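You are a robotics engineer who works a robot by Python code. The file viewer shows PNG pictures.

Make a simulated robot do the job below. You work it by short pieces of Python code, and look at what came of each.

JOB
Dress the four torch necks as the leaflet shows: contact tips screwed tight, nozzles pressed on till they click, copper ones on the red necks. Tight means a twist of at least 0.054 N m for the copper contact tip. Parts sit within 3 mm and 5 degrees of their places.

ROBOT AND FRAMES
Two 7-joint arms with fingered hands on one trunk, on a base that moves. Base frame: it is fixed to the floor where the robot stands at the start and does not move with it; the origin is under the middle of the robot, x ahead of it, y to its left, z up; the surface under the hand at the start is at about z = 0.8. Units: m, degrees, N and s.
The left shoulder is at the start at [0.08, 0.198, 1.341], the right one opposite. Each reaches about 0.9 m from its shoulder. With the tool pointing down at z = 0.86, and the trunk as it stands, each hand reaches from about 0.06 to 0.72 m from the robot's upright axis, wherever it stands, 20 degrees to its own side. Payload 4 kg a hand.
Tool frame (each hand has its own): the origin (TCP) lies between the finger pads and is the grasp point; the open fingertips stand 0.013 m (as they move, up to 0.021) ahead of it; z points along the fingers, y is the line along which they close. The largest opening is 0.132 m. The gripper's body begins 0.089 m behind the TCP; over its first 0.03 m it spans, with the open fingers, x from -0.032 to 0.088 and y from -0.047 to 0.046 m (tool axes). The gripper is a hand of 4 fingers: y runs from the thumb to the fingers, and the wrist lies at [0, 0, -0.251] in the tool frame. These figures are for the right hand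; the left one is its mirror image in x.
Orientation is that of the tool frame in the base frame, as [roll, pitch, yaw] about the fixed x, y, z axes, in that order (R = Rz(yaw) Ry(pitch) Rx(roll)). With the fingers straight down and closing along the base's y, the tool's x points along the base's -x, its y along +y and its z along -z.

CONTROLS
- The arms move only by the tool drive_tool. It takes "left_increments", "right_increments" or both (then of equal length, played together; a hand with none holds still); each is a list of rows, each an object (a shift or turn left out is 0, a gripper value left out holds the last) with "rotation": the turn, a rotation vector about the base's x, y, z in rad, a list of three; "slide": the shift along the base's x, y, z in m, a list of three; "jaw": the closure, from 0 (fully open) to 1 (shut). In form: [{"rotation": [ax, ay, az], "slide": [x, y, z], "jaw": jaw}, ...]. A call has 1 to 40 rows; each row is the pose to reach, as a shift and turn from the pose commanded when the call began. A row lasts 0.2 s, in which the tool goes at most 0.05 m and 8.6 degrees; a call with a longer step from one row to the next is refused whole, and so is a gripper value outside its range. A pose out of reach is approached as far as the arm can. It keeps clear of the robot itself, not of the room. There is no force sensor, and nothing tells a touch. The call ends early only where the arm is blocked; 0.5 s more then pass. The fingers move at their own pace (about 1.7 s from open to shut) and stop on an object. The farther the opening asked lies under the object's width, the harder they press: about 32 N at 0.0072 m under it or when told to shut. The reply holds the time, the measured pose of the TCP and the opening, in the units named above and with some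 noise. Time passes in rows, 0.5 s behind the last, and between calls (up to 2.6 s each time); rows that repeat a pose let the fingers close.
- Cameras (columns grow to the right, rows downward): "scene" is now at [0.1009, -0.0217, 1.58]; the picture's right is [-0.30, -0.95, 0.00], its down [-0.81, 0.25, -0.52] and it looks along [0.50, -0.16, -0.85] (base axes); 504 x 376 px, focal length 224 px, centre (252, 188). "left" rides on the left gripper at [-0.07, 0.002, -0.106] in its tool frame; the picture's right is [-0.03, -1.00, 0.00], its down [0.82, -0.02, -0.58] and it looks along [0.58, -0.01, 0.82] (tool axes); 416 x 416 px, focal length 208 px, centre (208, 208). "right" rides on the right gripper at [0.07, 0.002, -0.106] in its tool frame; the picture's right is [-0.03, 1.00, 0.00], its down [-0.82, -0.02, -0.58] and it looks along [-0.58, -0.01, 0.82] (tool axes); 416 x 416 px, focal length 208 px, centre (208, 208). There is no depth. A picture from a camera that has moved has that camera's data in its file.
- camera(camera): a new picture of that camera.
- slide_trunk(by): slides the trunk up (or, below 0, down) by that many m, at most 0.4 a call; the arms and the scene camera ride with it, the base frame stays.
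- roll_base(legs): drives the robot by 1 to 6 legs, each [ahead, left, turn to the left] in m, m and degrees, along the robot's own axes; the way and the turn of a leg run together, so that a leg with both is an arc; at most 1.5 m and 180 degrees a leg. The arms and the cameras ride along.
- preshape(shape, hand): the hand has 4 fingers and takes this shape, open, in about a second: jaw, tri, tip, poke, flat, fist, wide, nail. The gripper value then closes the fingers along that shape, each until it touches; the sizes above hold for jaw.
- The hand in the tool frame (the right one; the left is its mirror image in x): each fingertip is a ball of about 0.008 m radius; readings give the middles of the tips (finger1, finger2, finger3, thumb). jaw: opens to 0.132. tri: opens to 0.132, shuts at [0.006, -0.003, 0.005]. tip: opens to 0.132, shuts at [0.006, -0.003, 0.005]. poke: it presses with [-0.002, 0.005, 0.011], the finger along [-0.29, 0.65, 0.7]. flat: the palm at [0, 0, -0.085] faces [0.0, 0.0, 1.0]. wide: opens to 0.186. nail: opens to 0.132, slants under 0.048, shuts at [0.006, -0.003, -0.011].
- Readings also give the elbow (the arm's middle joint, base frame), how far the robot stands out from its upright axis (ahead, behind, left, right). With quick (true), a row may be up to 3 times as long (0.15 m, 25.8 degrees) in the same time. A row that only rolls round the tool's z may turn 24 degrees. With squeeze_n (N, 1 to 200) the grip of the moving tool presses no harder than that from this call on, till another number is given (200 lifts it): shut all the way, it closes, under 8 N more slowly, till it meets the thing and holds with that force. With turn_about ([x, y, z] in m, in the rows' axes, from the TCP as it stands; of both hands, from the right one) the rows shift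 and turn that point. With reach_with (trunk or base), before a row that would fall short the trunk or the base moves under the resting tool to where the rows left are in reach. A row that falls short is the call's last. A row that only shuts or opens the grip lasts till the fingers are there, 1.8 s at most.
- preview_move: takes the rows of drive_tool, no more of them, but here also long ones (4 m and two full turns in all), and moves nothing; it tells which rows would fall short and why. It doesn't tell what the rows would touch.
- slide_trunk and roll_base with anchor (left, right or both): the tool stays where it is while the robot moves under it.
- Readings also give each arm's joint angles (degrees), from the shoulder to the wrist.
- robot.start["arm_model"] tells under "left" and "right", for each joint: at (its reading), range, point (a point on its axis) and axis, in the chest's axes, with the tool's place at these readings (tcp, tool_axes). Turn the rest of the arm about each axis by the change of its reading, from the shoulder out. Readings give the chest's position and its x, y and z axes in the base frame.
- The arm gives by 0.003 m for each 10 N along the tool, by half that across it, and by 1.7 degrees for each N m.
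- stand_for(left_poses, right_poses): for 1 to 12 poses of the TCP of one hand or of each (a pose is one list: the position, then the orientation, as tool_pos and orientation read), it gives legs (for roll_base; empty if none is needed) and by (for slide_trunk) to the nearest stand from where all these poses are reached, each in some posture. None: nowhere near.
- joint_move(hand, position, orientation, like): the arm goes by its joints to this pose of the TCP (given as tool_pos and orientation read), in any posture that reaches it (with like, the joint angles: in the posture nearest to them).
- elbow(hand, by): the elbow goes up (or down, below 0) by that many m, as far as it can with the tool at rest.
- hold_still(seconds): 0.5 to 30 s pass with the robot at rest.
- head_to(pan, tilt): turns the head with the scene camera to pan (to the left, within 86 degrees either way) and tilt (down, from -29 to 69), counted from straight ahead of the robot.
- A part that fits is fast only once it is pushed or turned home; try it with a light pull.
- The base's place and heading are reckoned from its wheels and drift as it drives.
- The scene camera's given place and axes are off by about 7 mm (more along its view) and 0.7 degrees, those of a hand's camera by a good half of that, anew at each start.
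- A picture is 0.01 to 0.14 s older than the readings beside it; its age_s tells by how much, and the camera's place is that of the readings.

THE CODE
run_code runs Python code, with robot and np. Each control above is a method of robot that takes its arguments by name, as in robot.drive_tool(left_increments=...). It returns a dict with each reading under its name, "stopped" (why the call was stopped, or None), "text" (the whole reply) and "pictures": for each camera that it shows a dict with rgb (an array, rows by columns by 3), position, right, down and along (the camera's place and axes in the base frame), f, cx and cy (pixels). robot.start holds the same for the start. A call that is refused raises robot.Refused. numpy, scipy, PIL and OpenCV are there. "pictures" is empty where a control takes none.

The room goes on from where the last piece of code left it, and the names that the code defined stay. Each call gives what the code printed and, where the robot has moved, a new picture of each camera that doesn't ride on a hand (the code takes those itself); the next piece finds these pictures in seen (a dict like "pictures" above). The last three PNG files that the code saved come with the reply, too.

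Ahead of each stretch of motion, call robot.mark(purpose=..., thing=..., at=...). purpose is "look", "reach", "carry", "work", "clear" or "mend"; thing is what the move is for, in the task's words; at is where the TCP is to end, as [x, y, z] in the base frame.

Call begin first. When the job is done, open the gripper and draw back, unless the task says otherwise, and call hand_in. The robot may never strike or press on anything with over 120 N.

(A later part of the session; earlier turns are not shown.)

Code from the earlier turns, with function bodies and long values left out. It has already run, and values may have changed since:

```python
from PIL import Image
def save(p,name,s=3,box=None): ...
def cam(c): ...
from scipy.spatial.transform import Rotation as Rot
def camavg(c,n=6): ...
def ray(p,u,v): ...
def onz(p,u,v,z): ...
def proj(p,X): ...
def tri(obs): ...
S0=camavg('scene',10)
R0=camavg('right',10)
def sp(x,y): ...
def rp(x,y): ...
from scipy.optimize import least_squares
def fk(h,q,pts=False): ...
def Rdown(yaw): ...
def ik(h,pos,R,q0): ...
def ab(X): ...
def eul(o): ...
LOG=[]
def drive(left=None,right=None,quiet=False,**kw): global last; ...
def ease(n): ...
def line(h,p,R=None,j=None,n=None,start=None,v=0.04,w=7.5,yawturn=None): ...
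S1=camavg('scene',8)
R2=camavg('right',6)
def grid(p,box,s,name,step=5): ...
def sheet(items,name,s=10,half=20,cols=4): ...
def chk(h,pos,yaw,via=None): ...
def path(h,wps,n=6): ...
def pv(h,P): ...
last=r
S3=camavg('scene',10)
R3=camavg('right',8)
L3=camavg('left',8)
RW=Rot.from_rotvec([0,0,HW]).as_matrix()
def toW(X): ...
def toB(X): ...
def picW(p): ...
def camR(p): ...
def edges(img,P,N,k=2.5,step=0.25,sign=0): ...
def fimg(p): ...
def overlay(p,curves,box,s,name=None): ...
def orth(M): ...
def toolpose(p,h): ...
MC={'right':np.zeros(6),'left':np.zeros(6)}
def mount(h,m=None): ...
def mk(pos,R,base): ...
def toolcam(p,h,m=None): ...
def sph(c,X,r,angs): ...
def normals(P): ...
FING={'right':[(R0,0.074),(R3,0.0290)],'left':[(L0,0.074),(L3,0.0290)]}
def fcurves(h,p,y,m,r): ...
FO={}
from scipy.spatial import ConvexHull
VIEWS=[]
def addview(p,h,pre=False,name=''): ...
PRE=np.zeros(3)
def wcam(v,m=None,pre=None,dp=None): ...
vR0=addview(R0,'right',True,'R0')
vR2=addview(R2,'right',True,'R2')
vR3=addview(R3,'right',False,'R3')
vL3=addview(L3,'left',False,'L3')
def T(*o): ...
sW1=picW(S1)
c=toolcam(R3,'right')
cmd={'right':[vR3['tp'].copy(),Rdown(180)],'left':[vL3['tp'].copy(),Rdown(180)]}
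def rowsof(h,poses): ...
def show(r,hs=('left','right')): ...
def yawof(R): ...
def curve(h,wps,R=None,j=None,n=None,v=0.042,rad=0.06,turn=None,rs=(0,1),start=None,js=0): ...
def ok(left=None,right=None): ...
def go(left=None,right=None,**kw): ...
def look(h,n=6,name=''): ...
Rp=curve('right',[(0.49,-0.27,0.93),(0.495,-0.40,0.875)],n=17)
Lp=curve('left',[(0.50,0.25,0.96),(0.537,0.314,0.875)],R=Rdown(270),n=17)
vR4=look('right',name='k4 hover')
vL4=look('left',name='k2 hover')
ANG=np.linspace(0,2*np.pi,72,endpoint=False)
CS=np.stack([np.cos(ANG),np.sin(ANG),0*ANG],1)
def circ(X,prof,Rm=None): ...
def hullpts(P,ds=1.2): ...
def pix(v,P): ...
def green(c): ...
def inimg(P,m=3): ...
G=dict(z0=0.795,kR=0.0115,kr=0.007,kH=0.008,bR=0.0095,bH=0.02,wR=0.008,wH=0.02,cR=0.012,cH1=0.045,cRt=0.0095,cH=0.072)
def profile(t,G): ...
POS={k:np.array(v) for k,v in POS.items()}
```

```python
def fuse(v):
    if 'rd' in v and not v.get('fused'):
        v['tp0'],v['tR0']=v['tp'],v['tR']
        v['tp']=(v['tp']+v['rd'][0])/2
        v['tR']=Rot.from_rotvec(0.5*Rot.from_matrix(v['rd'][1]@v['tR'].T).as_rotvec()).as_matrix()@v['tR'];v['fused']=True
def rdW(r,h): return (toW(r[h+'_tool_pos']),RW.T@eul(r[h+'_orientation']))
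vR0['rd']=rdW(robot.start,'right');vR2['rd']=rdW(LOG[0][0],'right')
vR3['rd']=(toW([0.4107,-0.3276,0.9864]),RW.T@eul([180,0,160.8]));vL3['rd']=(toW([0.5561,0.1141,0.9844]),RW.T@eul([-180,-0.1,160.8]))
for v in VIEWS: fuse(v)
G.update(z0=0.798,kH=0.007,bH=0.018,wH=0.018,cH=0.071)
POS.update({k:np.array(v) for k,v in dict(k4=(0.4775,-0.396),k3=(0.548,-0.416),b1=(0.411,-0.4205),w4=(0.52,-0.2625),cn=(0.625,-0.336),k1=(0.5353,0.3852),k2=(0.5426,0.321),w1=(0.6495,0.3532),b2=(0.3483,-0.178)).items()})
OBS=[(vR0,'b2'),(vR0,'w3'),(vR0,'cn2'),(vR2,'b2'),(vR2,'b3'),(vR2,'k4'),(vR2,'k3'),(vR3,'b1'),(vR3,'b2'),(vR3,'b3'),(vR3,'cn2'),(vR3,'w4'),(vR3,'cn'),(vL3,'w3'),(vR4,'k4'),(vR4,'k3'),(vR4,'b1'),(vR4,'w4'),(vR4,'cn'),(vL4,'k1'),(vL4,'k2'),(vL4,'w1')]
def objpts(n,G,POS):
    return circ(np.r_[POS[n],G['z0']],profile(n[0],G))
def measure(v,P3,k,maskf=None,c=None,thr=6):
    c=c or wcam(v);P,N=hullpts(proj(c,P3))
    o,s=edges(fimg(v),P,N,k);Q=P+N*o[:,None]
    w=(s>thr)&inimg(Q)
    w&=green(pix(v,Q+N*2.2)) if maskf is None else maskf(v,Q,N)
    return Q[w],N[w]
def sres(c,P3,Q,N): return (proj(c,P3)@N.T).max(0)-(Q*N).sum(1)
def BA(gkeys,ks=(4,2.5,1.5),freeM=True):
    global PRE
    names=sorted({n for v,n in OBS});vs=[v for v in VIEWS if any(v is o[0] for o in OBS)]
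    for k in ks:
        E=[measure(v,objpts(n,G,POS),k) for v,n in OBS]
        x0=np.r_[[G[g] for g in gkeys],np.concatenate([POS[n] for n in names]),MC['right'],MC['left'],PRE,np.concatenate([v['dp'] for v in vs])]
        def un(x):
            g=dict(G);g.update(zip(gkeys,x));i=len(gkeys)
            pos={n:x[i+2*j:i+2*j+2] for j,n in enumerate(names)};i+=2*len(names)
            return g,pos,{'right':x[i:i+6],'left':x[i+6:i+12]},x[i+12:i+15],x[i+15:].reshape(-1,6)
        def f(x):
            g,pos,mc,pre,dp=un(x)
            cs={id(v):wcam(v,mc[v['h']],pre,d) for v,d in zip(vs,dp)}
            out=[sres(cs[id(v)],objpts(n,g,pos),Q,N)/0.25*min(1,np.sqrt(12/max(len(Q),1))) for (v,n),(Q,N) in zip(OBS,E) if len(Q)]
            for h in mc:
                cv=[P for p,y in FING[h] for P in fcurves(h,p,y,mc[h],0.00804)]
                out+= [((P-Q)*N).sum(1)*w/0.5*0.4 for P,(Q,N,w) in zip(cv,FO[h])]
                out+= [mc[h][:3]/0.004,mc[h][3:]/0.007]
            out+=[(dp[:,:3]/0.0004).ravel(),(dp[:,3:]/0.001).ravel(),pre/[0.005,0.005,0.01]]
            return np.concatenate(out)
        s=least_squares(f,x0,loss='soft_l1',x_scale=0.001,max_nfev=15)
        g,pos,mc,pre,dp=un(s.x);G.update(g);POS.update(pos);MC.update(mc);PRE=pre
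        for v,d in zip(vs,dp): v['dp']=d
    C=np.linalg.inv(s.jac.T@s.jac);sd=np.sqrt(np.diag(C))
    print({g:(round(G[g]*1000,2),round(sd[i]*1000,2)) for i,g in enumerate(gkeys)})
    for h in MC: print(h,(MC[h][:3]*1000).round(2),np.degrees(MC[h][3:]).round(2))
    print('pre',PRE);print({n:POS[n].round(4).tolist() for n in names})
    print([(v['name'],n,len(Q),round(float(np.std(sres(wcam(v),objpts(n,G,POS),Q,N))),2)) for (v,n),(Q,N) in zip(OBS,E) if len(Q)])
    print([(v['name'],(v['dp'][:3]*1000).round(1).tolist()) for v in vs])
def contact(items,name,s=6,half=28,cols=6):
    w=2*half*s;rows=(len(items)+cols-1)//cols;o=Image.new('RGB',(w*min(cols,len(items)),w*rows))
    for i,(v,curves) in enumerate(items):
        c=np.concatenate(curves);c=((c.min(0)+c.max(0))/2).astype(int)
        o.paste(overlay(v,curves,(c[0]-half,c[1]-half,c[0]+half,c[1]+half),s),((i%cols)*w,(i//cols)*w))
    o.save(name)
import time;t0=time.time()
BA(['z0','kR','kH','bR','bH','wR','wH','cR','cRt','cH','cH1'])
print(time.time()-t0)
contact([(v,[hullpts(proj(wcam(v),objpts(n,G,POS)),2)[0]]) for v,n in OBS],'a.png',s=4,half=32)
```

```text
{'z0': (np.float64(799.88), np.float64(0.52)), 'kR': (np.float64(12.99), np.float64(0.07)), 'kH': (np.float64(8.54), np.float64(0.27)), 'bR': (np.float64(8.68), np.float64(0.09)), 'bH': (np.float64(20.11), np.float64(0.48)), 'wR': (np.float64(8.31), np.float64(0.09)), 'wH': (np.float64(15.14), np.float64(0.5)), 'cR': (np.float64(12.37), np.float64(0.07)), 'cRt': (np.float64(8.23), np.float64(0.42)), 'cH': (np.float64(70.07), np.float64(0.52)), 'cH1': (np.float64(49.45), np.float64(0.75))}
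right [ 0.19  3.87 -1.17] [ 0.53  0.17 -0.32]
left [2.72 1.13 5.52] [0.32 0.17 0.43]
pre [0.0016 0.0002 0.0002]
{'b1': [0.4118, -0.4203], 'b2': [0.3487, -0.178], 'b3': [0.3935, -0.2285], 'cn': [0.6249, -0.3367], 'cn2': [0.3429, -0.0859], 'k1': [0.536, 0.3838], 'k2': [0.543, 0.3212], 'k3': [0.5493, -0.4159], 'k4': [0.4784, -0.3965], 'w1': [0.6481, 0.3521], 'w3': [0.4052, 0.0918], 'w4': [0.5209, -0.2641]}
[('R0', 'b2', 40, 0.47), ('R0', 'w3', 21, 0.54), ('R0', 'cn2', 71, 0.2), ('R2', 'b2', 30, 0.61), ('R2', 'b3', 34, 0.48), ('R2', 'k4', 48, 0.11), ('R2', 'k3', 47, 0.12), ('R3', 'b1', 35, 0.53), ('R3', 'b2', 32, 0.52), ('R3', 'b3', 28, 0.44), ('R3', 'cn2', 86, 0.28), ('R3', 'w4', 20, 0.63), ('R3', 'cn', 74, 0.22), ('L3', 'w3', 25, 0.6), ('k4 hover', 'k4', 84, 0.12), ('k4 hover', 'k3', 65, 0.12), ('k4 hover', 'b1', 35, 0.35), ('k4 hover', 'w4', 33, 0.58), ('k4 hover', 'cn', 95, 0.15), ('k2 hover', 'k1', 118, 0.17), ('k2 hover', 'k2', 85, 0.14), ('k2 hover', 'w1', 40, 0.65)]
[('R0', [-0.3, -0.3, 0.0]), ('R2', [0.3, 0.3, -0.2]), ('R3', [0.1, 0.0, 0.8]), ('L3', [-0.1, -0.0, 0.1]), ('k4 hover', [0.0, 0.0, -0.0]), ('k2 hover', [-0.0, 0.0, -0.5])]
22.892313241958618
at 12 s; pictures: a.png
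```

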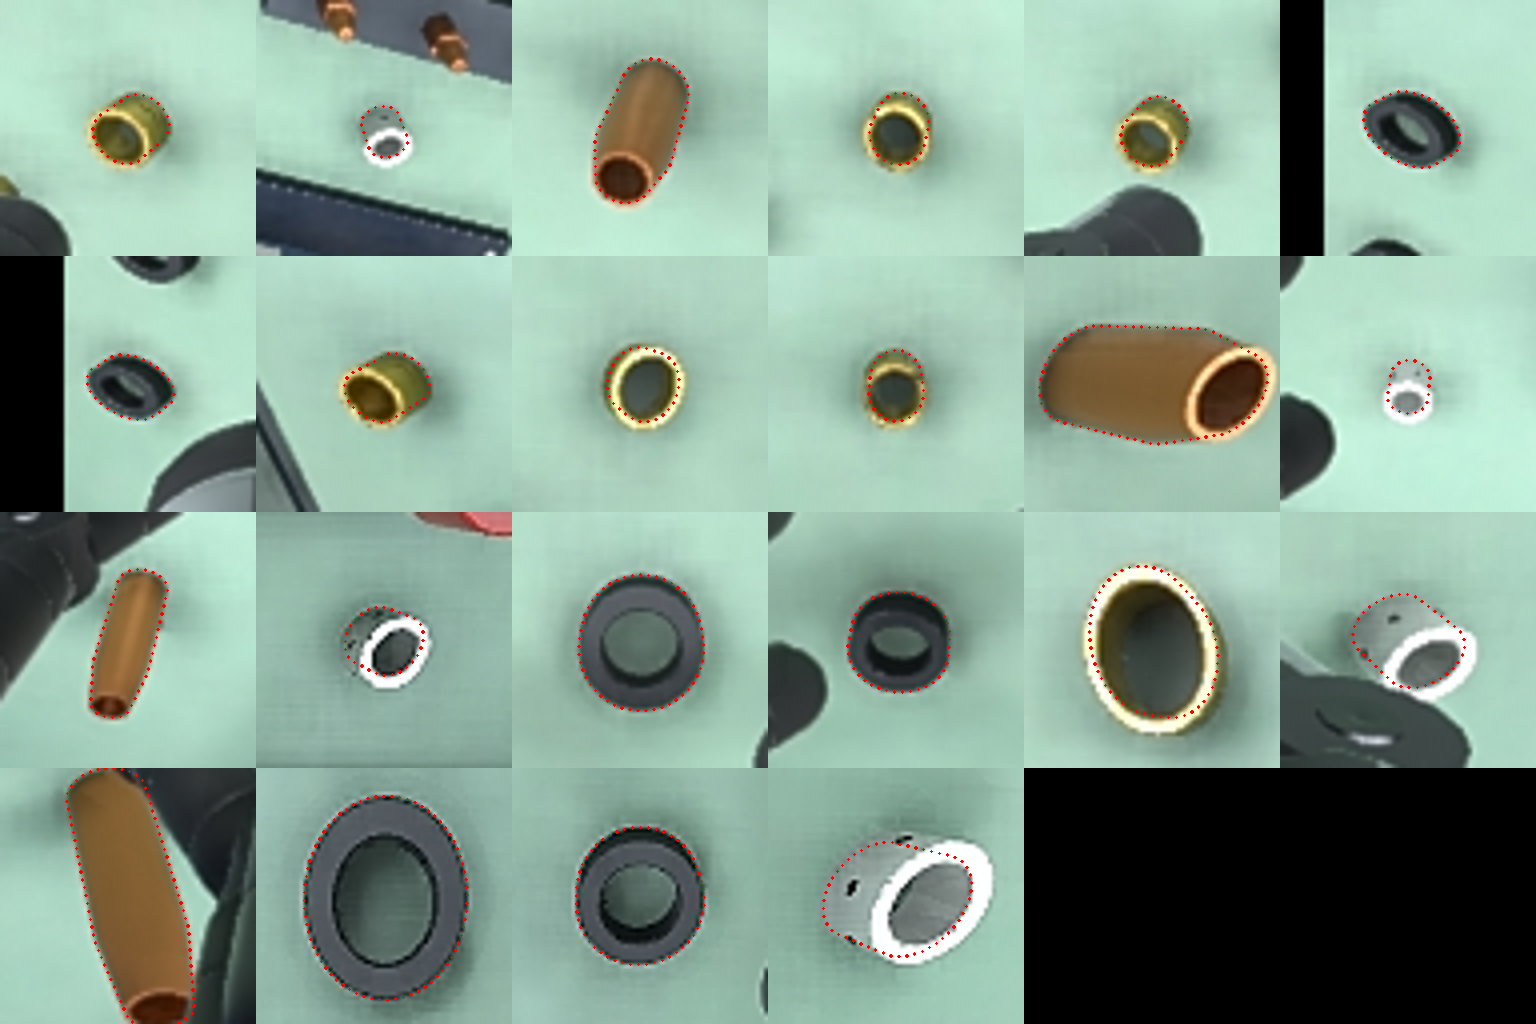

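```python
PIN={'right':np.array([0.018,0,0.005]),'left':np.array([-0.018,0,0.005])}
def vpose(v): return v['tp']+v['dp'][:3],Rot.from_rotvec(v['dp'][3:]).as_matrix()@v['tR']
def cmd_for(v,X,R=None,loc=None):
    """commanded TCP so that tool point loc (default pinch) comes to world X, using offset seen in view v"""
    h=v['h'];R=v['cmd'][1] if R is None else R;loc=PIN[h] if loc is None else loc
    return np.asarray(X)-R@loc-(vpose(v)[0]-v['cmd'][0])
G['z0']=0.8
tR=cmd_for(vR4,np.r_[POS['k4'],0.8087]);tL=cmd_for(vL4,np.r_[POS['k2'],0.8087])
print(tR,tL)
robot.mark(purpose="reach",thing="black insulating rings",at=toB(tR).tolist())
go(curve('left',[np.r_[tL[:2],0.84],tL],n=6),curve('right',[np.r_[tR[:2],0.84],tR],n=6))
vR5=look('right',name='k4 at');vL5=look('left',name='k2 at');fuse(vR5);fuse(vL5)
def fitobj(v,X,prof,free=(0,1),maskf=None,ks=(3,2,1.2),c=None,Rm=None):
    X=np.array(X,float);c=c or wcam(v);free=list(free)
    for k in ks:
        Q,N=measure(v,circ(X,prof,Rm),k,maskf,c)
        def f(x):
            Y=X.copy();Y[free]=x;return sres(c,circ(Y,prof,Rm),Q,N)
        s=least_squares(f,X[free],loss='soft_l1',f_scale=0.25,x_scale=0.001);X[free]=s.x
    return X,len(Q),float(np.std(s.fun)),Q
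ims=[]
for v,n in ((vR5,'k4'),(vL5,'k2')):
    X,m,sd,Q=fitobj(v,np.r_[POS[n],0.8],profile('k',G),free=(0,1,2));tp,tRm=vpose(v)
    print(n,X,m,sd,'in tool',tRm.T@(X-tp))
    X,m,sd,Q=fitobj(v,np.r_[POS[n],0.8],profile('k',G))
    print(n,X,m,sd,'in tool',tRm.T@(X-tp))
    ims.append(overlay(v,[Q],(130,120,290,250),5))
def hcat(ims,name):
    o=Image.new('RGB',(sum(i.width for i in ims),max(i.height for i in ims)));x=0
    for i in ims: o.paste(i,(x,0));x+=i.width
    o.save(name)
hcat(ims,'a.png')
```

```text
[ 0.4967 -0.3958  0.8139] [0.5441 0.3047 0.8151]
t 13.4 stopped None chest [ 0.0056 -0.0028  1.3346]
left [0.5436 0.3033 0.8156] w 0.0422 err mm [-0.5 -1.4  0.5] deg [-0.1   0.2  -0.15] q [13.4, 9.7, 31.4, 56.0, 139.2, 120.0, -54.5]
   tips [[-0.0184, 0.0285, 0.0045], [0.0186, 0.029, 0.0047], [0.0184, -0.029, 0.0049], [-0.0177, -0.029, 0.0047]]
right [ 0.4954 -0.3954  0.8148] w 0.0419 err mm [-1.3  0.4  0.9] deg [ 0.   -0.    0.05] q [25.4, 0.3, 46.6, 47.8, 141.3, 116.2, 25.9]
   tips [[0.018, 0.0295, 0.0054], [-0.0175, 0.0284, 0.0053], [-0.018, -0.0293, 0.005], [0.0185, -0.0288, 0.0046]]
EXTRA ["left joints allow a turn about the tool's z of: [120.0, -230.0]", "right joints allow a turn about the tool's z of: [150.0, -200.0]"]
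view 6 right k4 at pose-cmd mm [-0.38 -0.92  0.87] deg [0.05 0.1  0.14]
view 7 left k2 at pose-cmd mm [ 0.01 -0.61  0.84] deg [-0.11  0.24 -0.27]
k4 [ 0.4779 -0.3967  0.8013] 106 0.13342914544967646 in tool [ 0.018  -0.0007  0.0135]
k4 [ 0.4784 -0.3968  0.8   ] 89 0.15182197901939745 in tool [ 0.0175 -0.0008  0.0148]
k2 [0.5433 0.3212 0.8009] 123 0.13850716976906552 in tool [-0.0176  0.0006  0.0149]
k2 [0.5433 0.3209 0.8   ] 115 0.13720557830975977 in tool [-0.0172  0.0006  0.0157]
at 13 s; pictures: scene, a.png
```

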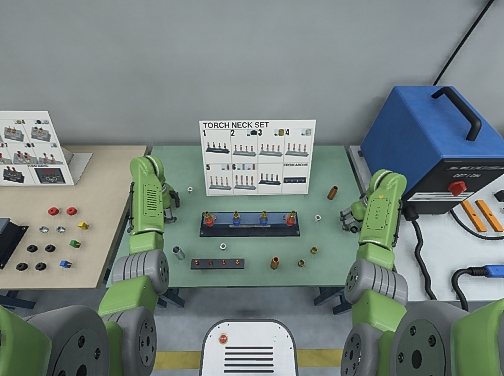

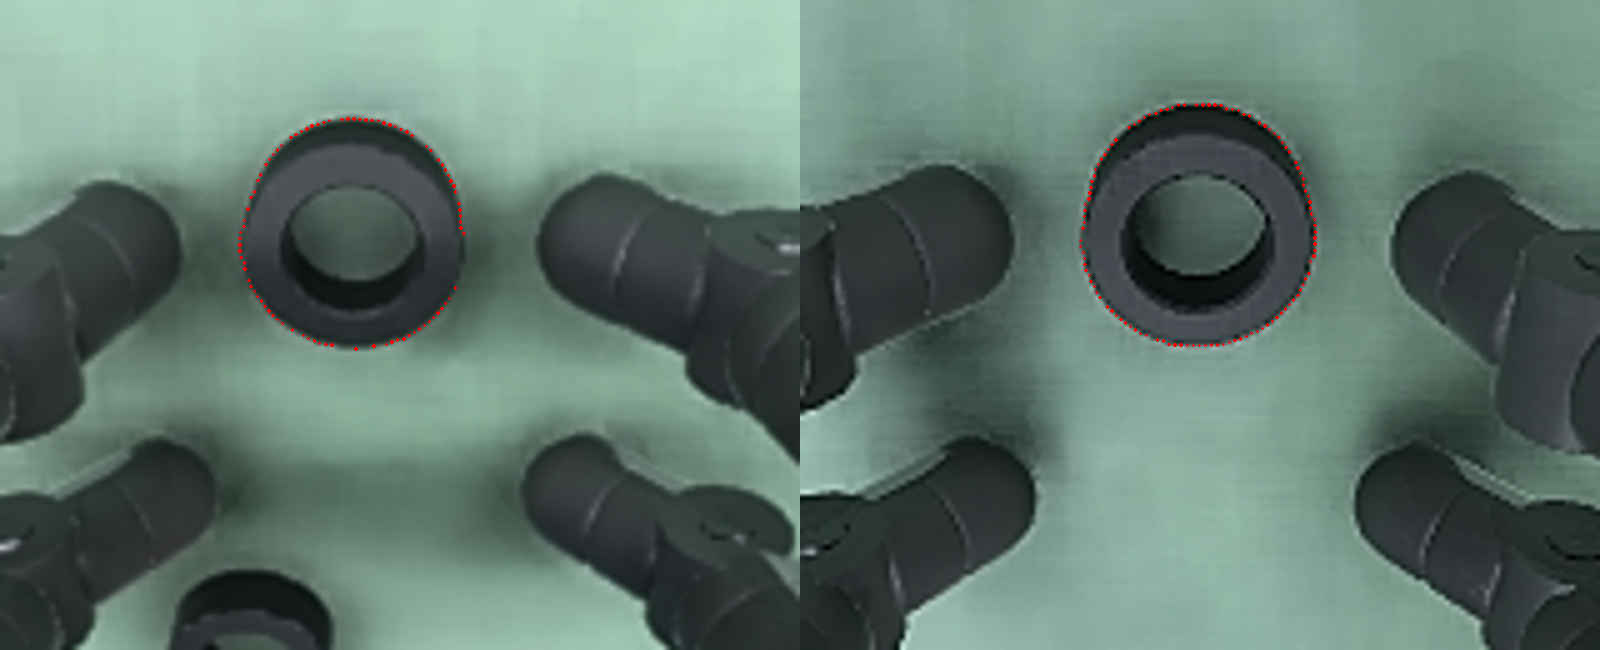

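```python
def at(h,d=(0,0,0),j=None): return (cmd[h][0]+np.array(d,float),cmd[h][1],j)
robot.mark(purpose="reach",thing="black insulating rings",at=toB(cmd['right'][0]).tolist())
dl=(0.0005,0.0003,-0.0021);dr=(0,-0.0006,-0.0012)
drive([at('left',dl),at('left',dl,1.0)],[at('right',dr),at('right',dr,1.0)],squeeze_n=10)
vR6=look('right',name='k4 grip');vL6=look('left',name='k2 grip');fuse(vR6);fuse(vL6)
hcat([grid(v,(130,120,290,250),5,None) for v in (vR6,vL6)],'a.png')
```

```text
t 15.1 stopped None chest [ 0.0038 -0.0043  1.3343]
left [0.5438 0.3044 0.8149] w 0.0187 err mm [-0.7 -0.6  1.9] deg [ 0.    0.   -0.15] q [13.5, 9.9, 31.2, 55.9, 139.4, 119.5, -54.3]
   tips [[-0.0181, 0.0214, 0.0037], [0.018, 0.0168, 0.0045], [0.0181, -0.018, 0.0046], [-0.0179, -0.0167, 0.0058]]
right [ 0.4962 -0.3969  0.8143] w 0.0202 err mm [-0.6 -0.5  1.6] deg [-0.    0.   -0.05] q [25.4, 0.6, 46.4, 47.7, 141.3, 116.0, 25.9]
   tips [[0.0183, 0.022, 0.0048], [-0.0178, 0.0192, 0.0049], [-0.0185, -0.0192, 0.0057], [0.0182, -0.0154, 0.0053]]
EXTRA ["left joints allow a turn about the tool's z of: [120.0, -230.0]", "right joints allow a turn about the tool's z of: [150.0, -200.0]"]
view 8 right k4 grip pose-cmd mm [-1.34 -0.89  1.67] deg [ 0.04  0.11 -0.03]
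view 9 left k2 grip pose-cmd mm [-0.65 -0.48  2.48] deg [ 0.02  0.   -0.19]
at 15 s; pictures: scene, a.png
```

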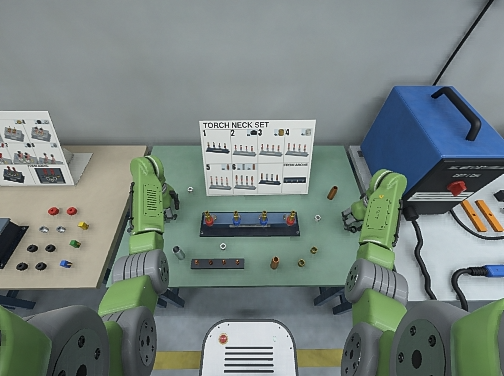

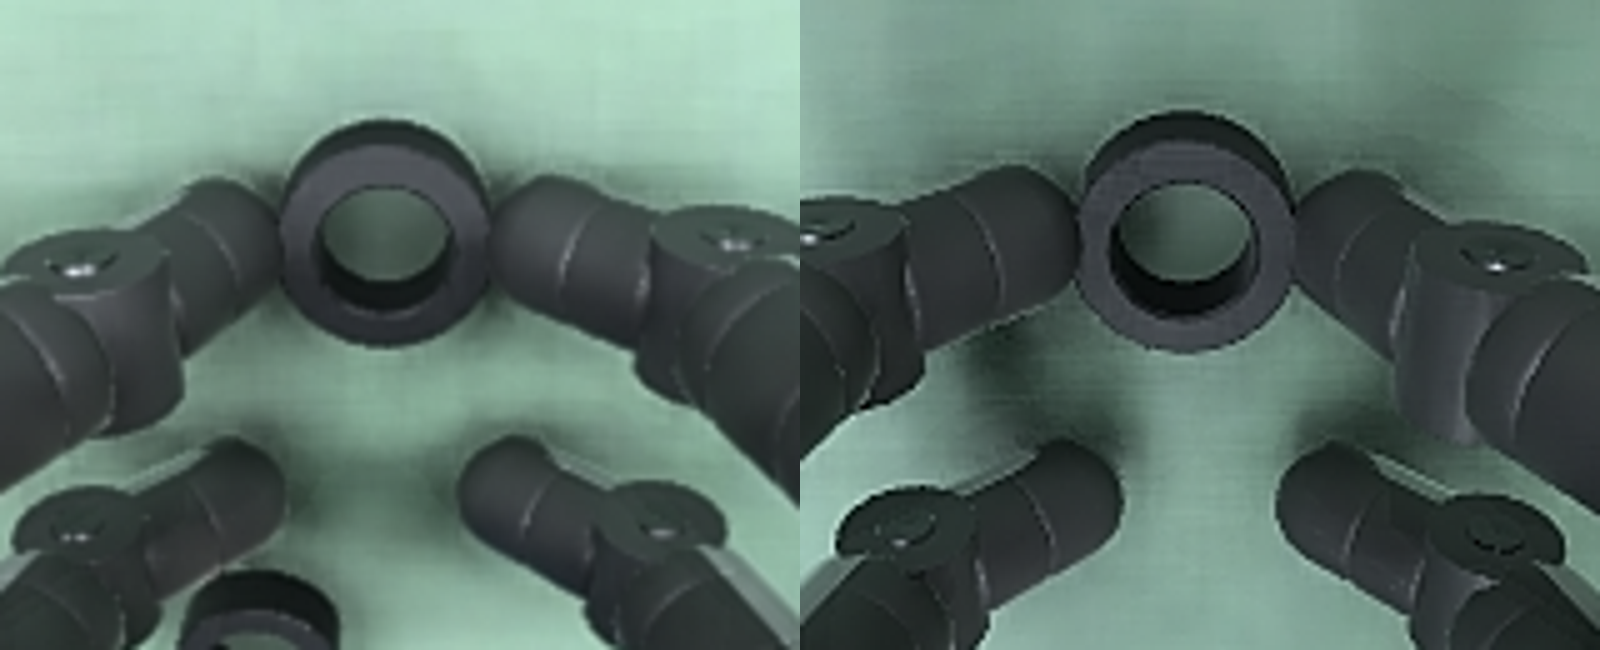

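```python
NK={1:np.array([0.458,0.134,0.967]),2:np.array([0.459,0.044,0.967]),3:np.array([0.4595,-0.047,0.967]),4:np.array([0.460,-0.138,0.967])}
pr=cmd['right'][0];pl=cmd['left'][0]
tR=np.array([0.460+0.018+0.012,-0.140,1.0]);tL=np.array([0.459,0.044-0.018-0.010,1.002])
Rp=curve('right',[pr+[0,0,0.06],(0.51,-0.27,0.985),tR],n=20,rad=0.07)
Lp=curve('left',[pl+[0,0,0.06],(0.51,0.22,1.0),tL],n=20,rad=0.07)
print(np.array([p for p,_,_ in Lp]).round(3))
robot.mark(purpose="carry",thing="black insulating rings",at=toB(tR).tolist())
go(Lp,Rp)
vR7=look('right',name='n4 hover');vL7=look('left',name='n2 hover');fuse(vR7);fuse(vL7)
save(vR7,'r.png',2.5);save(vL7,'l.png',2.5)
```

```text
[[0.545 0.305 0.818]
 [0.544 0.305 0.828]
 [0.544 0.303 0.841]
 [0.542 0.3   0.858]
 [0.54  0.294 0.878]
 [0.536 0.284 0.9  ]
 [0.531 0.271 0.923]
 [0.525 0.256 0.946]
 [0.518 0.237 0.968]
 [0.51  0.213 0.985]
 [0.502 0.186 0.996]
 [0.494 0.158 1.   ]
 [0.487 0.13  1.001]
 [0.481 0.104 1.001]
 [0.475 0.081 1.001]
 [0.47  0.061 1.002]
 [0.466 0.044 1.002]
 [0.463 0.03  1.002]
 [0.46  0.021 1.002]
 [0.459 0.016 1.002]]
t 19.6 stopped None chest [ 0.0045 -0.0019  1.3415]
left [0.4573 0.0144 1.0027] w 0.0108 err mm [-1.7 -1.6  0.7] deg [ 0.    0.1  -0.15] q [-25.6, -13.5, 79.1, 52.7, 104.7, 165.1, -49.9]
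   tips [[-0.0184, 0.0195, 0.0045], [0.0183, 0.0038, 0.0051], [0.0175, -0.0065, 0.0052], [-0.018, -0.0161, 0.0043]]
right [ 0.49   -0.1395  1.001 ] w 0.0 err mm [-0.   0.5  1. ] deg [-0.1  -0.    0.05] q [-8.6, -15.2, 80.3, 53.0, 105.7, 164.0, 24.3]
   tips [[0.0179, 0.007, 0.0049], [-0.018, 0.0049, 0.0058], [-0.0179, -0.0061, 0.0056], [0.0175, -0.0022, 0.0047]]
EXTRA ["left joints allow a turn about the tool's z of: [140.0, -220.0]", "right joints allow a turn about the tool's z of: [140.0, -210.0]"]
view 10 right n4 hover pose-cmd mm [ 0.4  -0.33  0.96] deg [-0.01  0.12  0.01]
view 11 left n2 hover pose-cmd mm [-1.06 -0.74  0.77] deg [-0.06  0.15 -0.2 ]
at 20 s; pictures: scene, r.png, l.png
```

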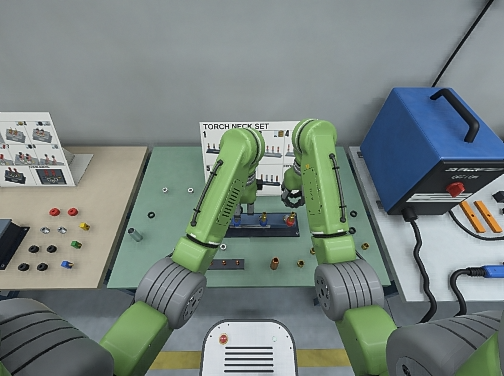

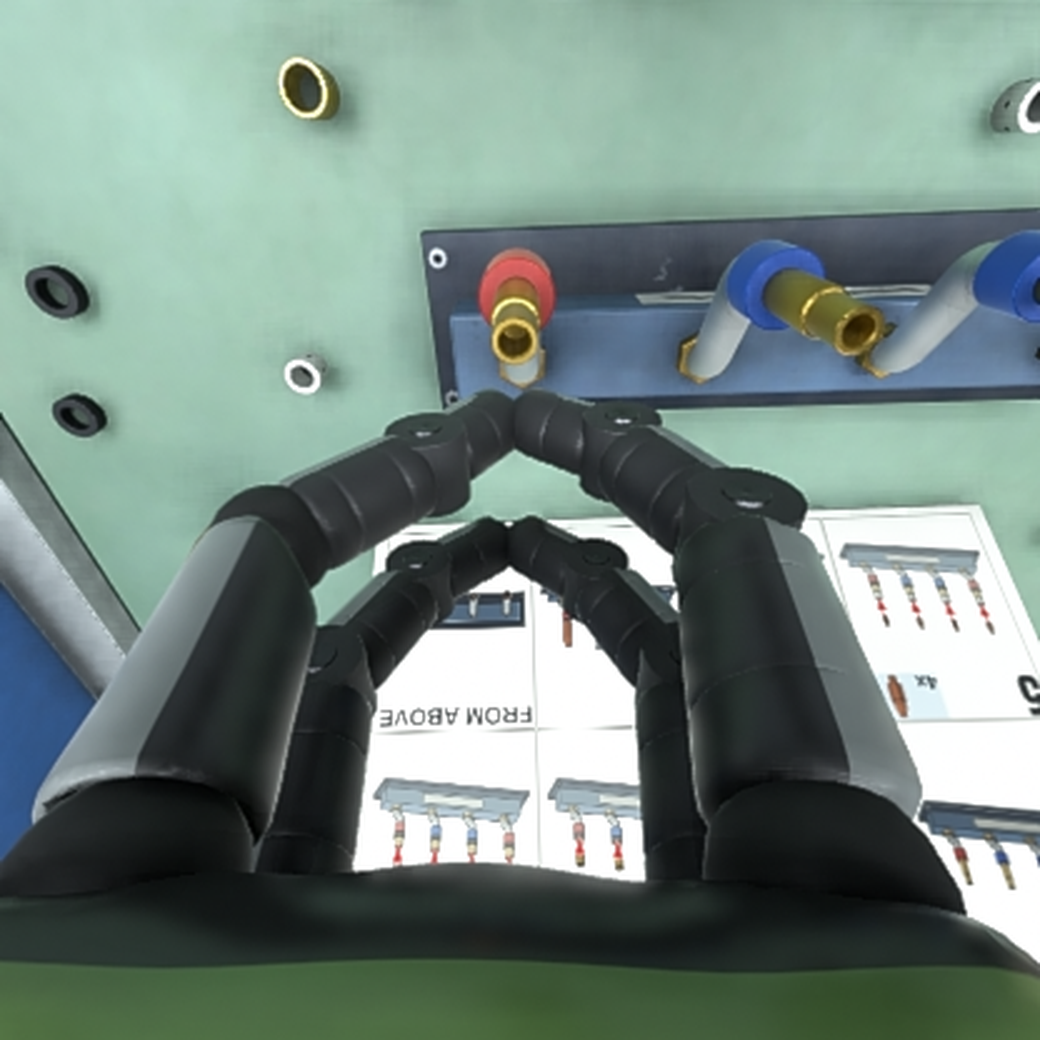

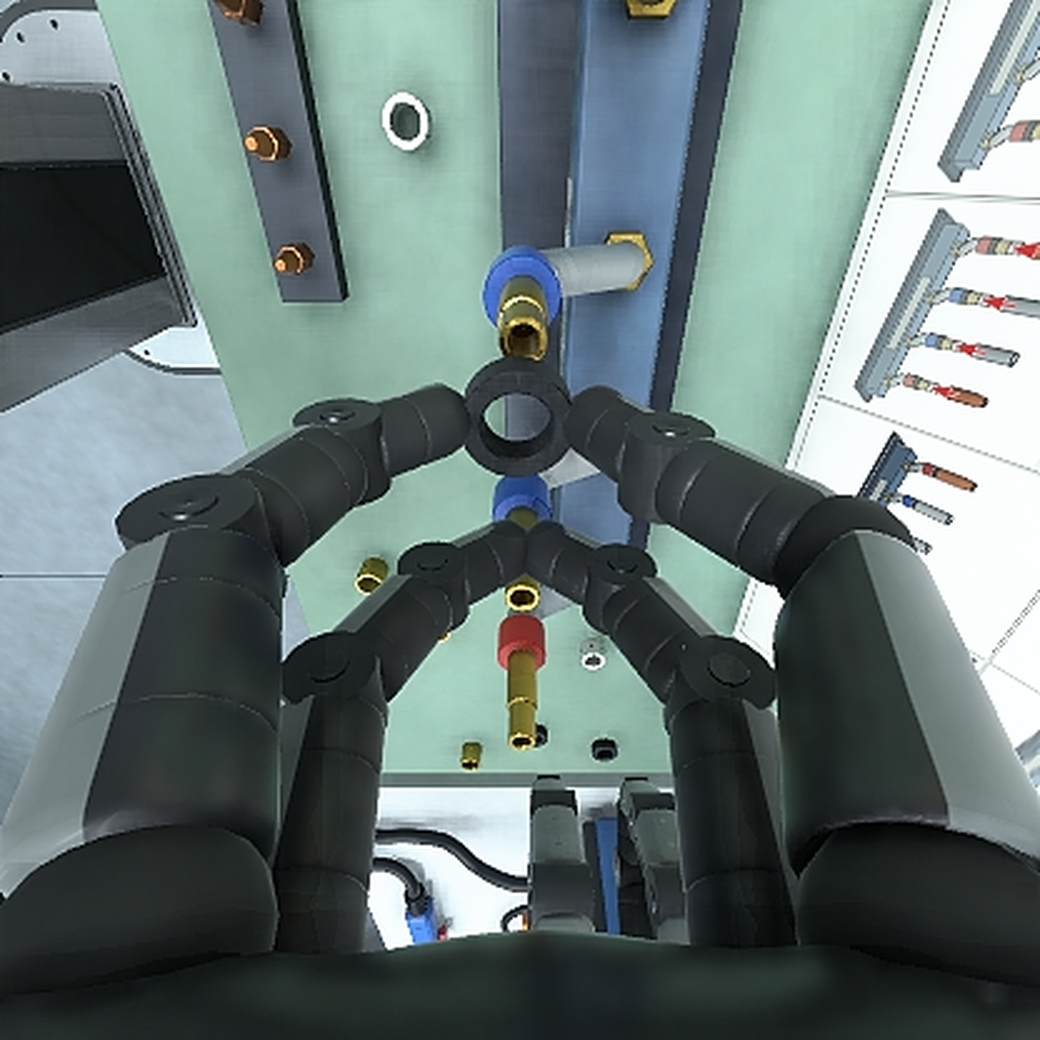

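```python
full=np.linspace(0,2*np.pi,40)
def tipcurves(v):
    c=toolcam(v,v['h']);return [np.concatenate([sph(c,t,0.008,full) for t in v['tips']])]
ims=[overlay(v,tipcurves(v),(160,135,260,235),7) for v in (vL7,vR7)]
hcat(ims,'a.png')
ims=[overlay(v,tipcurves(v),(160,135,260,235),7) for v in (vL6,vR6)]
hcat(ims,'b.png')
for n in ('k4','k3'):
    print(n,POS[n],fitobj(vR7,np.r_[POS[n],0.8],profile('k',G),ks=(5,3,2,1.2))[:3])
grid(vL7,(175,90,245,200),11,'c.png')
```

```text
k4 [ 0.4784 -0.3965] (array([ 0.4773, -0.3933,  0.8   ]), 57, 0.09642273223506323)
k3 [ 0.5493 -0.4159] (array([ 0.5499, -0.4182,  0.8   ]), 47, 0.0929326918525973)
at 20 s; pictures: a.png, b.png, c.png
```

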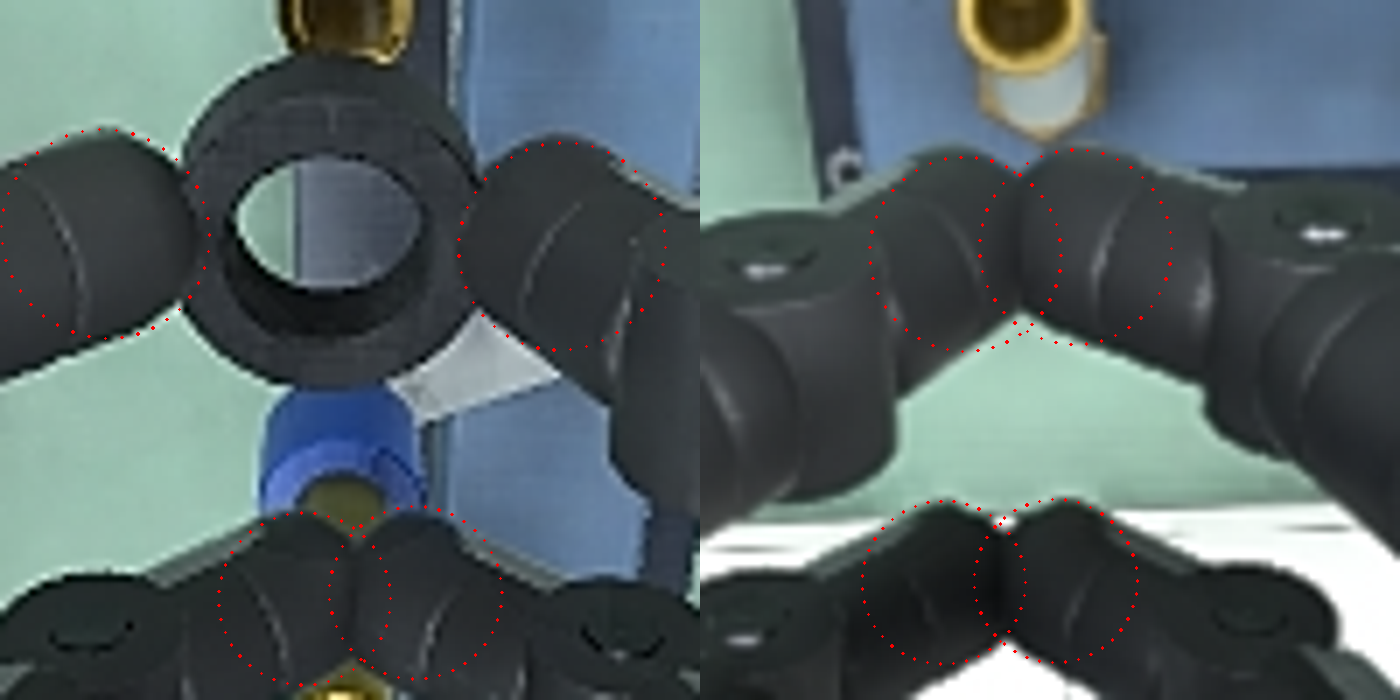

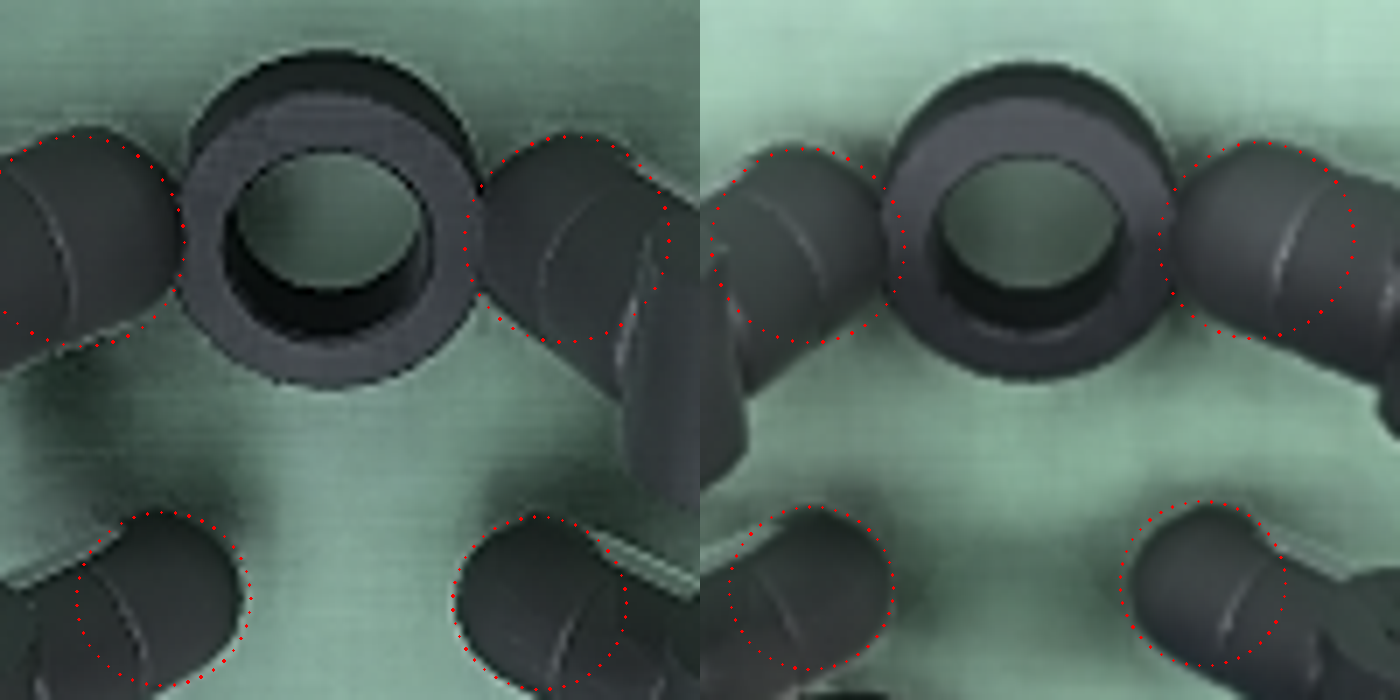

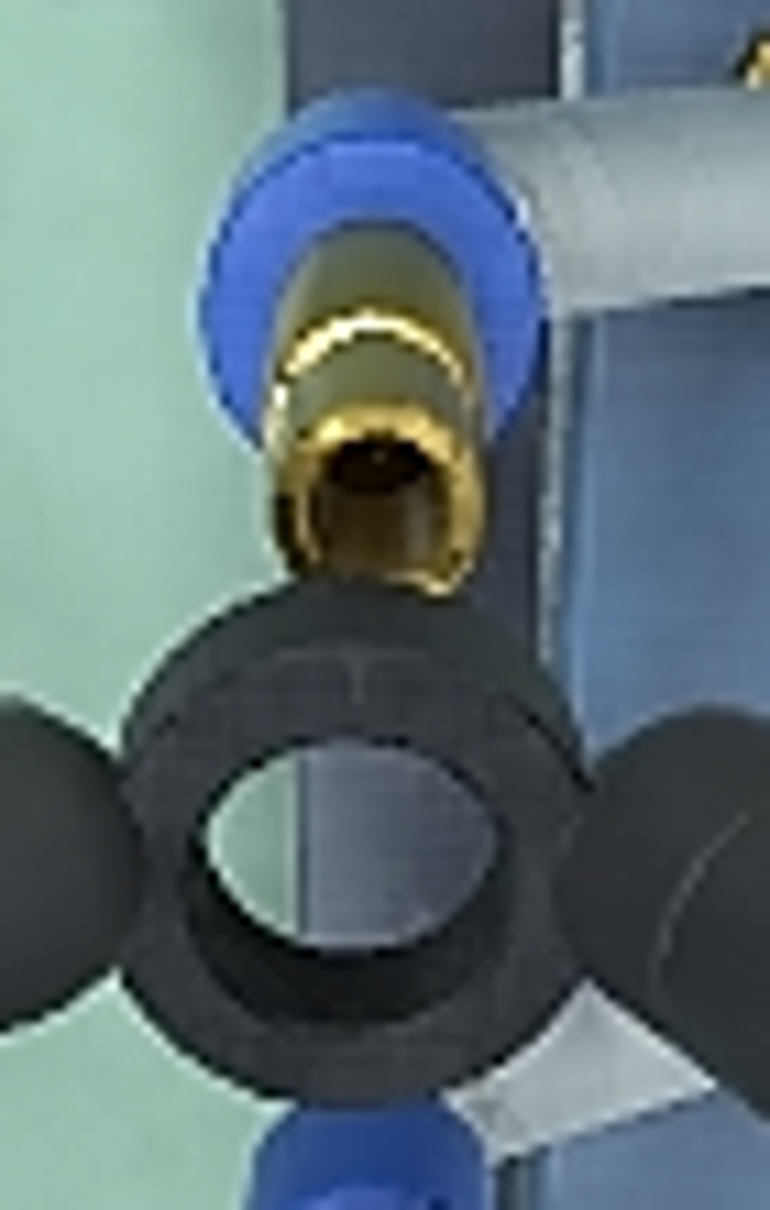

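```python
def prim(c,X,p,a=np.array([0,0,1.]),n=None):
    """p=('arc',r,z,a0,a1) or ('side',r,z0,z1,sgn[,r1]); angle 0 = toward camera"""
    X=np.asarray(X,float);d=c['position']-X;d=d-a*(d@a);L=np.linalg.norm(d);e1=d/L;e2=np.cross(a,e1)
    if p[0]=='arc':
        ph=np.radians(np.linspace(p[3],p[4],n or 14));P=X+a*p[2]+p[1]*(np.cos(ph)[:,None]*e1+np.sin(ph)[:,None]*e2)
    else:
        ph=p[4]*np.arccos(min(1,p[1]/L));z=np.linspace(p[2],p[3],n or 10)[::-p[4]]
        P=X+z[:,None]*a+p[1]*(np.cos(ph)*e1+np.sin(ph)*e2)
    return proj(c,P)
def meas(v,P,k,thr=5,mask=None):
    N=normals(P);o,s=edges(fimg(v),P,N,k);Q=P+N*o[:,None];w=(s>thr)&inimg(Q)
    if mask is not None: w&=mask(Q)
    return Q,N,w
def fitgen(vs,model,x0,ks=(3,2,1.2),prior=None,sig=0.25,mask=None):
    """model(x)->list of (view, pts)"""
    x=np.array(x0,float)
    for k in ks:
        E=[meas(v,P,k,mask=(mask(v) if mask else None)) for v,P in model(x)]
        def f(x):
            out=[((P-Q)*N).sum(1)[w]/sig for (v,P),(Q,N,w) in zip(model(x),E)]
            if prior: out.append(np.ravel(prior(x)))
            return np.concatenate(out)
        s=least_squares(f,x,loss='soft_l1',x_scale=0.001);x=s.x
    C=np.linalg.pinv(s.jac.T@s.jac)
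    return x,np.sqrt(np.diag(C)),float(np.sqrt(np.mean(s.fun**2))*sig),E
def axis(tx,ty,up=1): 
    a=np.array([tx,ty,up*1.]);return a/np.linalg.norm(a)
# ring in tool frame: base point X (bottom centre), axis = -z of the tool
def ringmodel(v,kr=None,R=None,H=None):
    c=toolcam(v,v['h'])
    def m(x):
        a=axis(x[3],x[4],-1);r_=kr if kr else x[5];R_=R or G['kR'];H_=H or G['kH']
        return [(v,prim(c,x[:3],p,a)) for p in (('arc',R_,0,-60,60),('arc',R_,H_,135,225),('arc',r_,H_,-60,60),('arc',r_,0,120,240))]
    return m
ims=[]
for v,y in ((vL5,0.0006),(vL6,0.002),(vL7,0.002),(vR5,-0.0007),(vR6,0.003)):
    m=ringmodel(v);x,sd,e,E=fitgen([v],m,[PIN[v['h']][0],y,0.014,0,0,0.0083],prior=lambda x:x[3:5]/0.05)
    print(v['name'],x*1000,sd*1000,e)
    ims.append(overlay(v,[P for _,P in m(x)],(175,135,245,200),4))
hcat(ims,'a.png')
print(T((vR7,515,341),(vL7,522,742),(vR2,462,712)),T((vR7,862,330),(vL7,523,597),(vR2,666,751),(vR0,414,779)),T((vL7,523,338),(vR0,596,808)))
print('collar',T((vR7,517,295),(vR2,473,617)),T((vL7,522,295),(vR0,586,717)))
grid(vR7,(180,90,380,170),7,'b.png')
```

```text
k2 at [-17.5064   0.5499  14.9488 -22.2816  40.2994   7.8804] [ 0.1508  0.0552  0.2685 22.0017 11.7445  0.1275] 0.22826631972301112
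k2 grip [-17.0762   2.1137  14.0815   7.3487   9.7009   7.9862] [ 0.1657  0.051   0.2926 17.6992  8.6751  0.1084] 0.1968591329752587
n2 hover [-17.1967   2.1288  13.4998  24.0687   6.8624   7.9293] [ 0.1584  0.0493  0.2885 15.5599  6.821   0.0909] 0.15635526923903115
k4 at [ 18.0938  -0.6799  13.4875 -27.7895   4.1374   8.1392] [ 0.1812  0.059   0.3194 19.1676 10.3199  0.1218] 0.2893477732974968
k4 grip [ 18.0359   3.0287  13.5045 -47.6928  -6.8854   8.2862] [ 0.2069  0.061   0.3483 22.9374 12.9877  0.1534] 0.33312910824111114
(array([ 0.4599, -0.1378,  0.9687]), np.float64(0.8)) (array([ 0.4588, -0.0477,  0.9683]), np.float64(0.7)) (array([0.457 , 0.0424, 0.9676]), np.float64(0.4))
collar (array([ 0.46  , -0.1377,  0.9157]), np.float64(0.2)) (array([0.457 , 0.0421, 0.9176]), np.float64(0.1))
at 20 s; pictures: a.png, b.png
```

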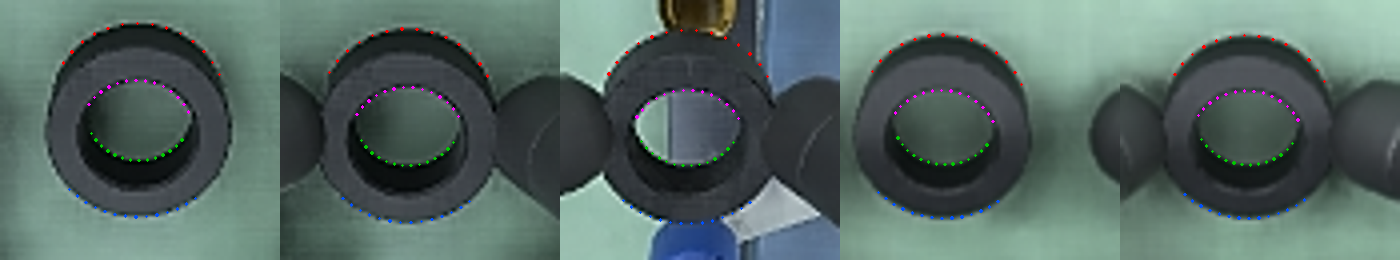

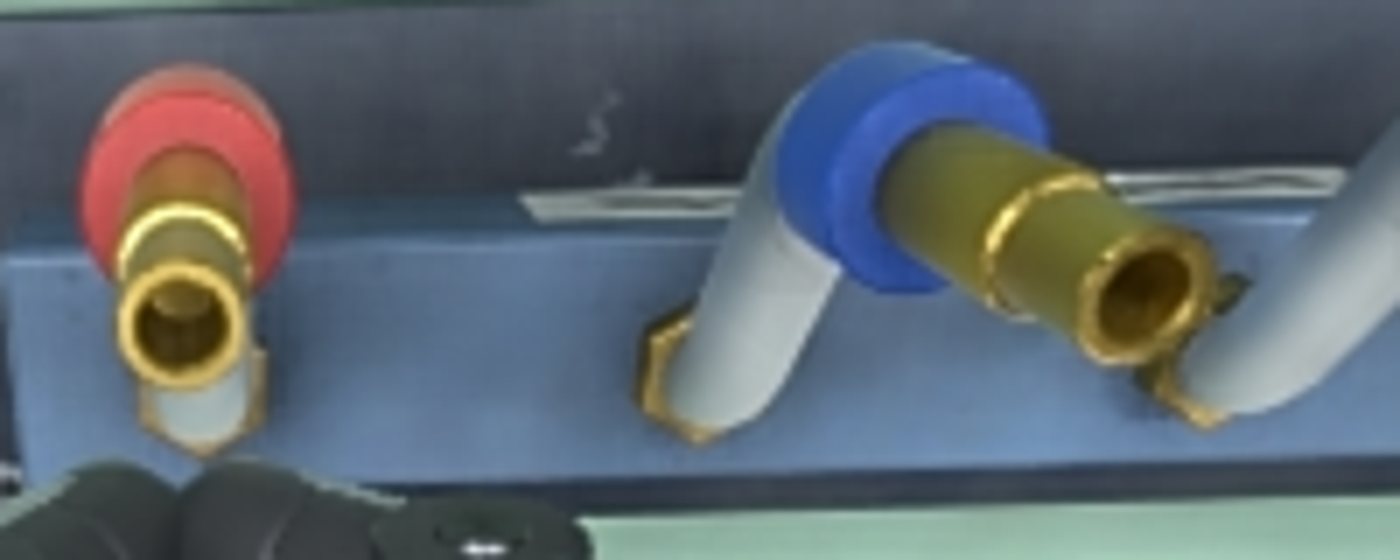

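```python
NG=dict(zt=0.9685,zs=0.9505,zc=0.9165,zb=0.897,r1=0.006,r2=0.007,rc=0.0125,ri=0.004)
NP={1:np.array([0.456,0.1325]),2:np.array([0.457,0.0423]),3:np.array([0.4587,-0.0477]),4:np.array([0.46,-0.1378])}
def neckprims(g,which):
    D={'top':('arc',g['r1'],g['zt']-0.0005,110,250),'colb':('arc',g['rc'],g['zb'],-70,70),'colt':('arc',g['rc'],g['zc'],-80,80),
       'root':('arc',g['r2'],g['zc'],-65,65),
       's1a':('side',g['r1'],g['zs']+0.003,g['zt']-0.002,1),'s1b':('side',g['r1'],g['zs']+0.003,g['zt']-0.002,-1),
       's2a':('side',g['r2'],g['zc']+0.003,g['zs']-0.003,1),'s2b':('side',g['r2'],g['zc']+0.003,g['zs']-0.003,-1),
       'sca':('side',g['rc'],g['zb']+0.002,g['zc']-0.002,1),'scb':('side',g['rc'],g['zb']+0.002,g['zc']-0.002,-1),
       'cta':('arc',g['rc'],g['zc'],85,125),'ctb':('arc',g['rc'],g['zc'],-125,-85)}
    return [D[w] for w in which]
ALLP=['top','colb','colt','root','s1a','s1b','s2a','s2b','sca','scb','cta','ctb']
NOBS=[(vR0,2,ALLP),(vR0,3,ALLP),(vR2,4,ALLP),(vR2,3,ALLP),(vR2,1,['top','s1a','s1b','s2a','s2b']),(vR7,4,['top','colb','colt','root','cta','ctb']),(vR7,3,ALLP),(vL7,2,['colb','colt','root','cta','ctb']),(vL7,4,ALLP),(vL7,3,['top','sca','scb']),(vL3,1,['colb','colt','root','s1a','s1b','s2a','s2b','cta','ctb'])]
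keys=['zt','zc','zb','r1','r2','rc']
def nm(x):
    g=dict(NG);g.update(zip(keys,x));pos={i+1:x[6+2*i:8+2*i] for i in range(4)}
    return [(v,prim(CAMS[id(v)],np.r_[pos[i],0],p)) for v,i,w in NOBS for p in neckprims(g,w)]
CAMS={id(v):wcam(v) for v in VIEWS}
x,sd,e,E=fitgen(None,nm,np.r_[[NG[k] for k in keys],np.concatenate([NP[i] for i in (1,2,3,4)])],ks=(2.5,1.5,1.2))
print(x*1000,sd*1000,e)
NG.update(zip(keys,x));NP={i+1:x[6+2*i:8+2*i] for i in range(4)}
contact([(v,[np.concatenate([prim(wcam(v),np.r_[NP[i],0],p,n=7) for p in neckprims(NG,w)])]) for v,i,w in NOBS],'a.png',s=4,half=46,cols=4)
```

```text
[ 967.6749  920.06    900.6193    5.995     7.1132   12.8178  454.6678  133.051   456.8793   42.045   459.2113  -47.674   460.0246 -137.6757] [0.0742 0.0604 0.1018 0.0306 0.0272 0.019  0.0332 0.067  0.0452 0.0424 0.0389 0.0343 0.0368 0.0331] 0.3821658759806865
at 20 s; pictures: a.png
```

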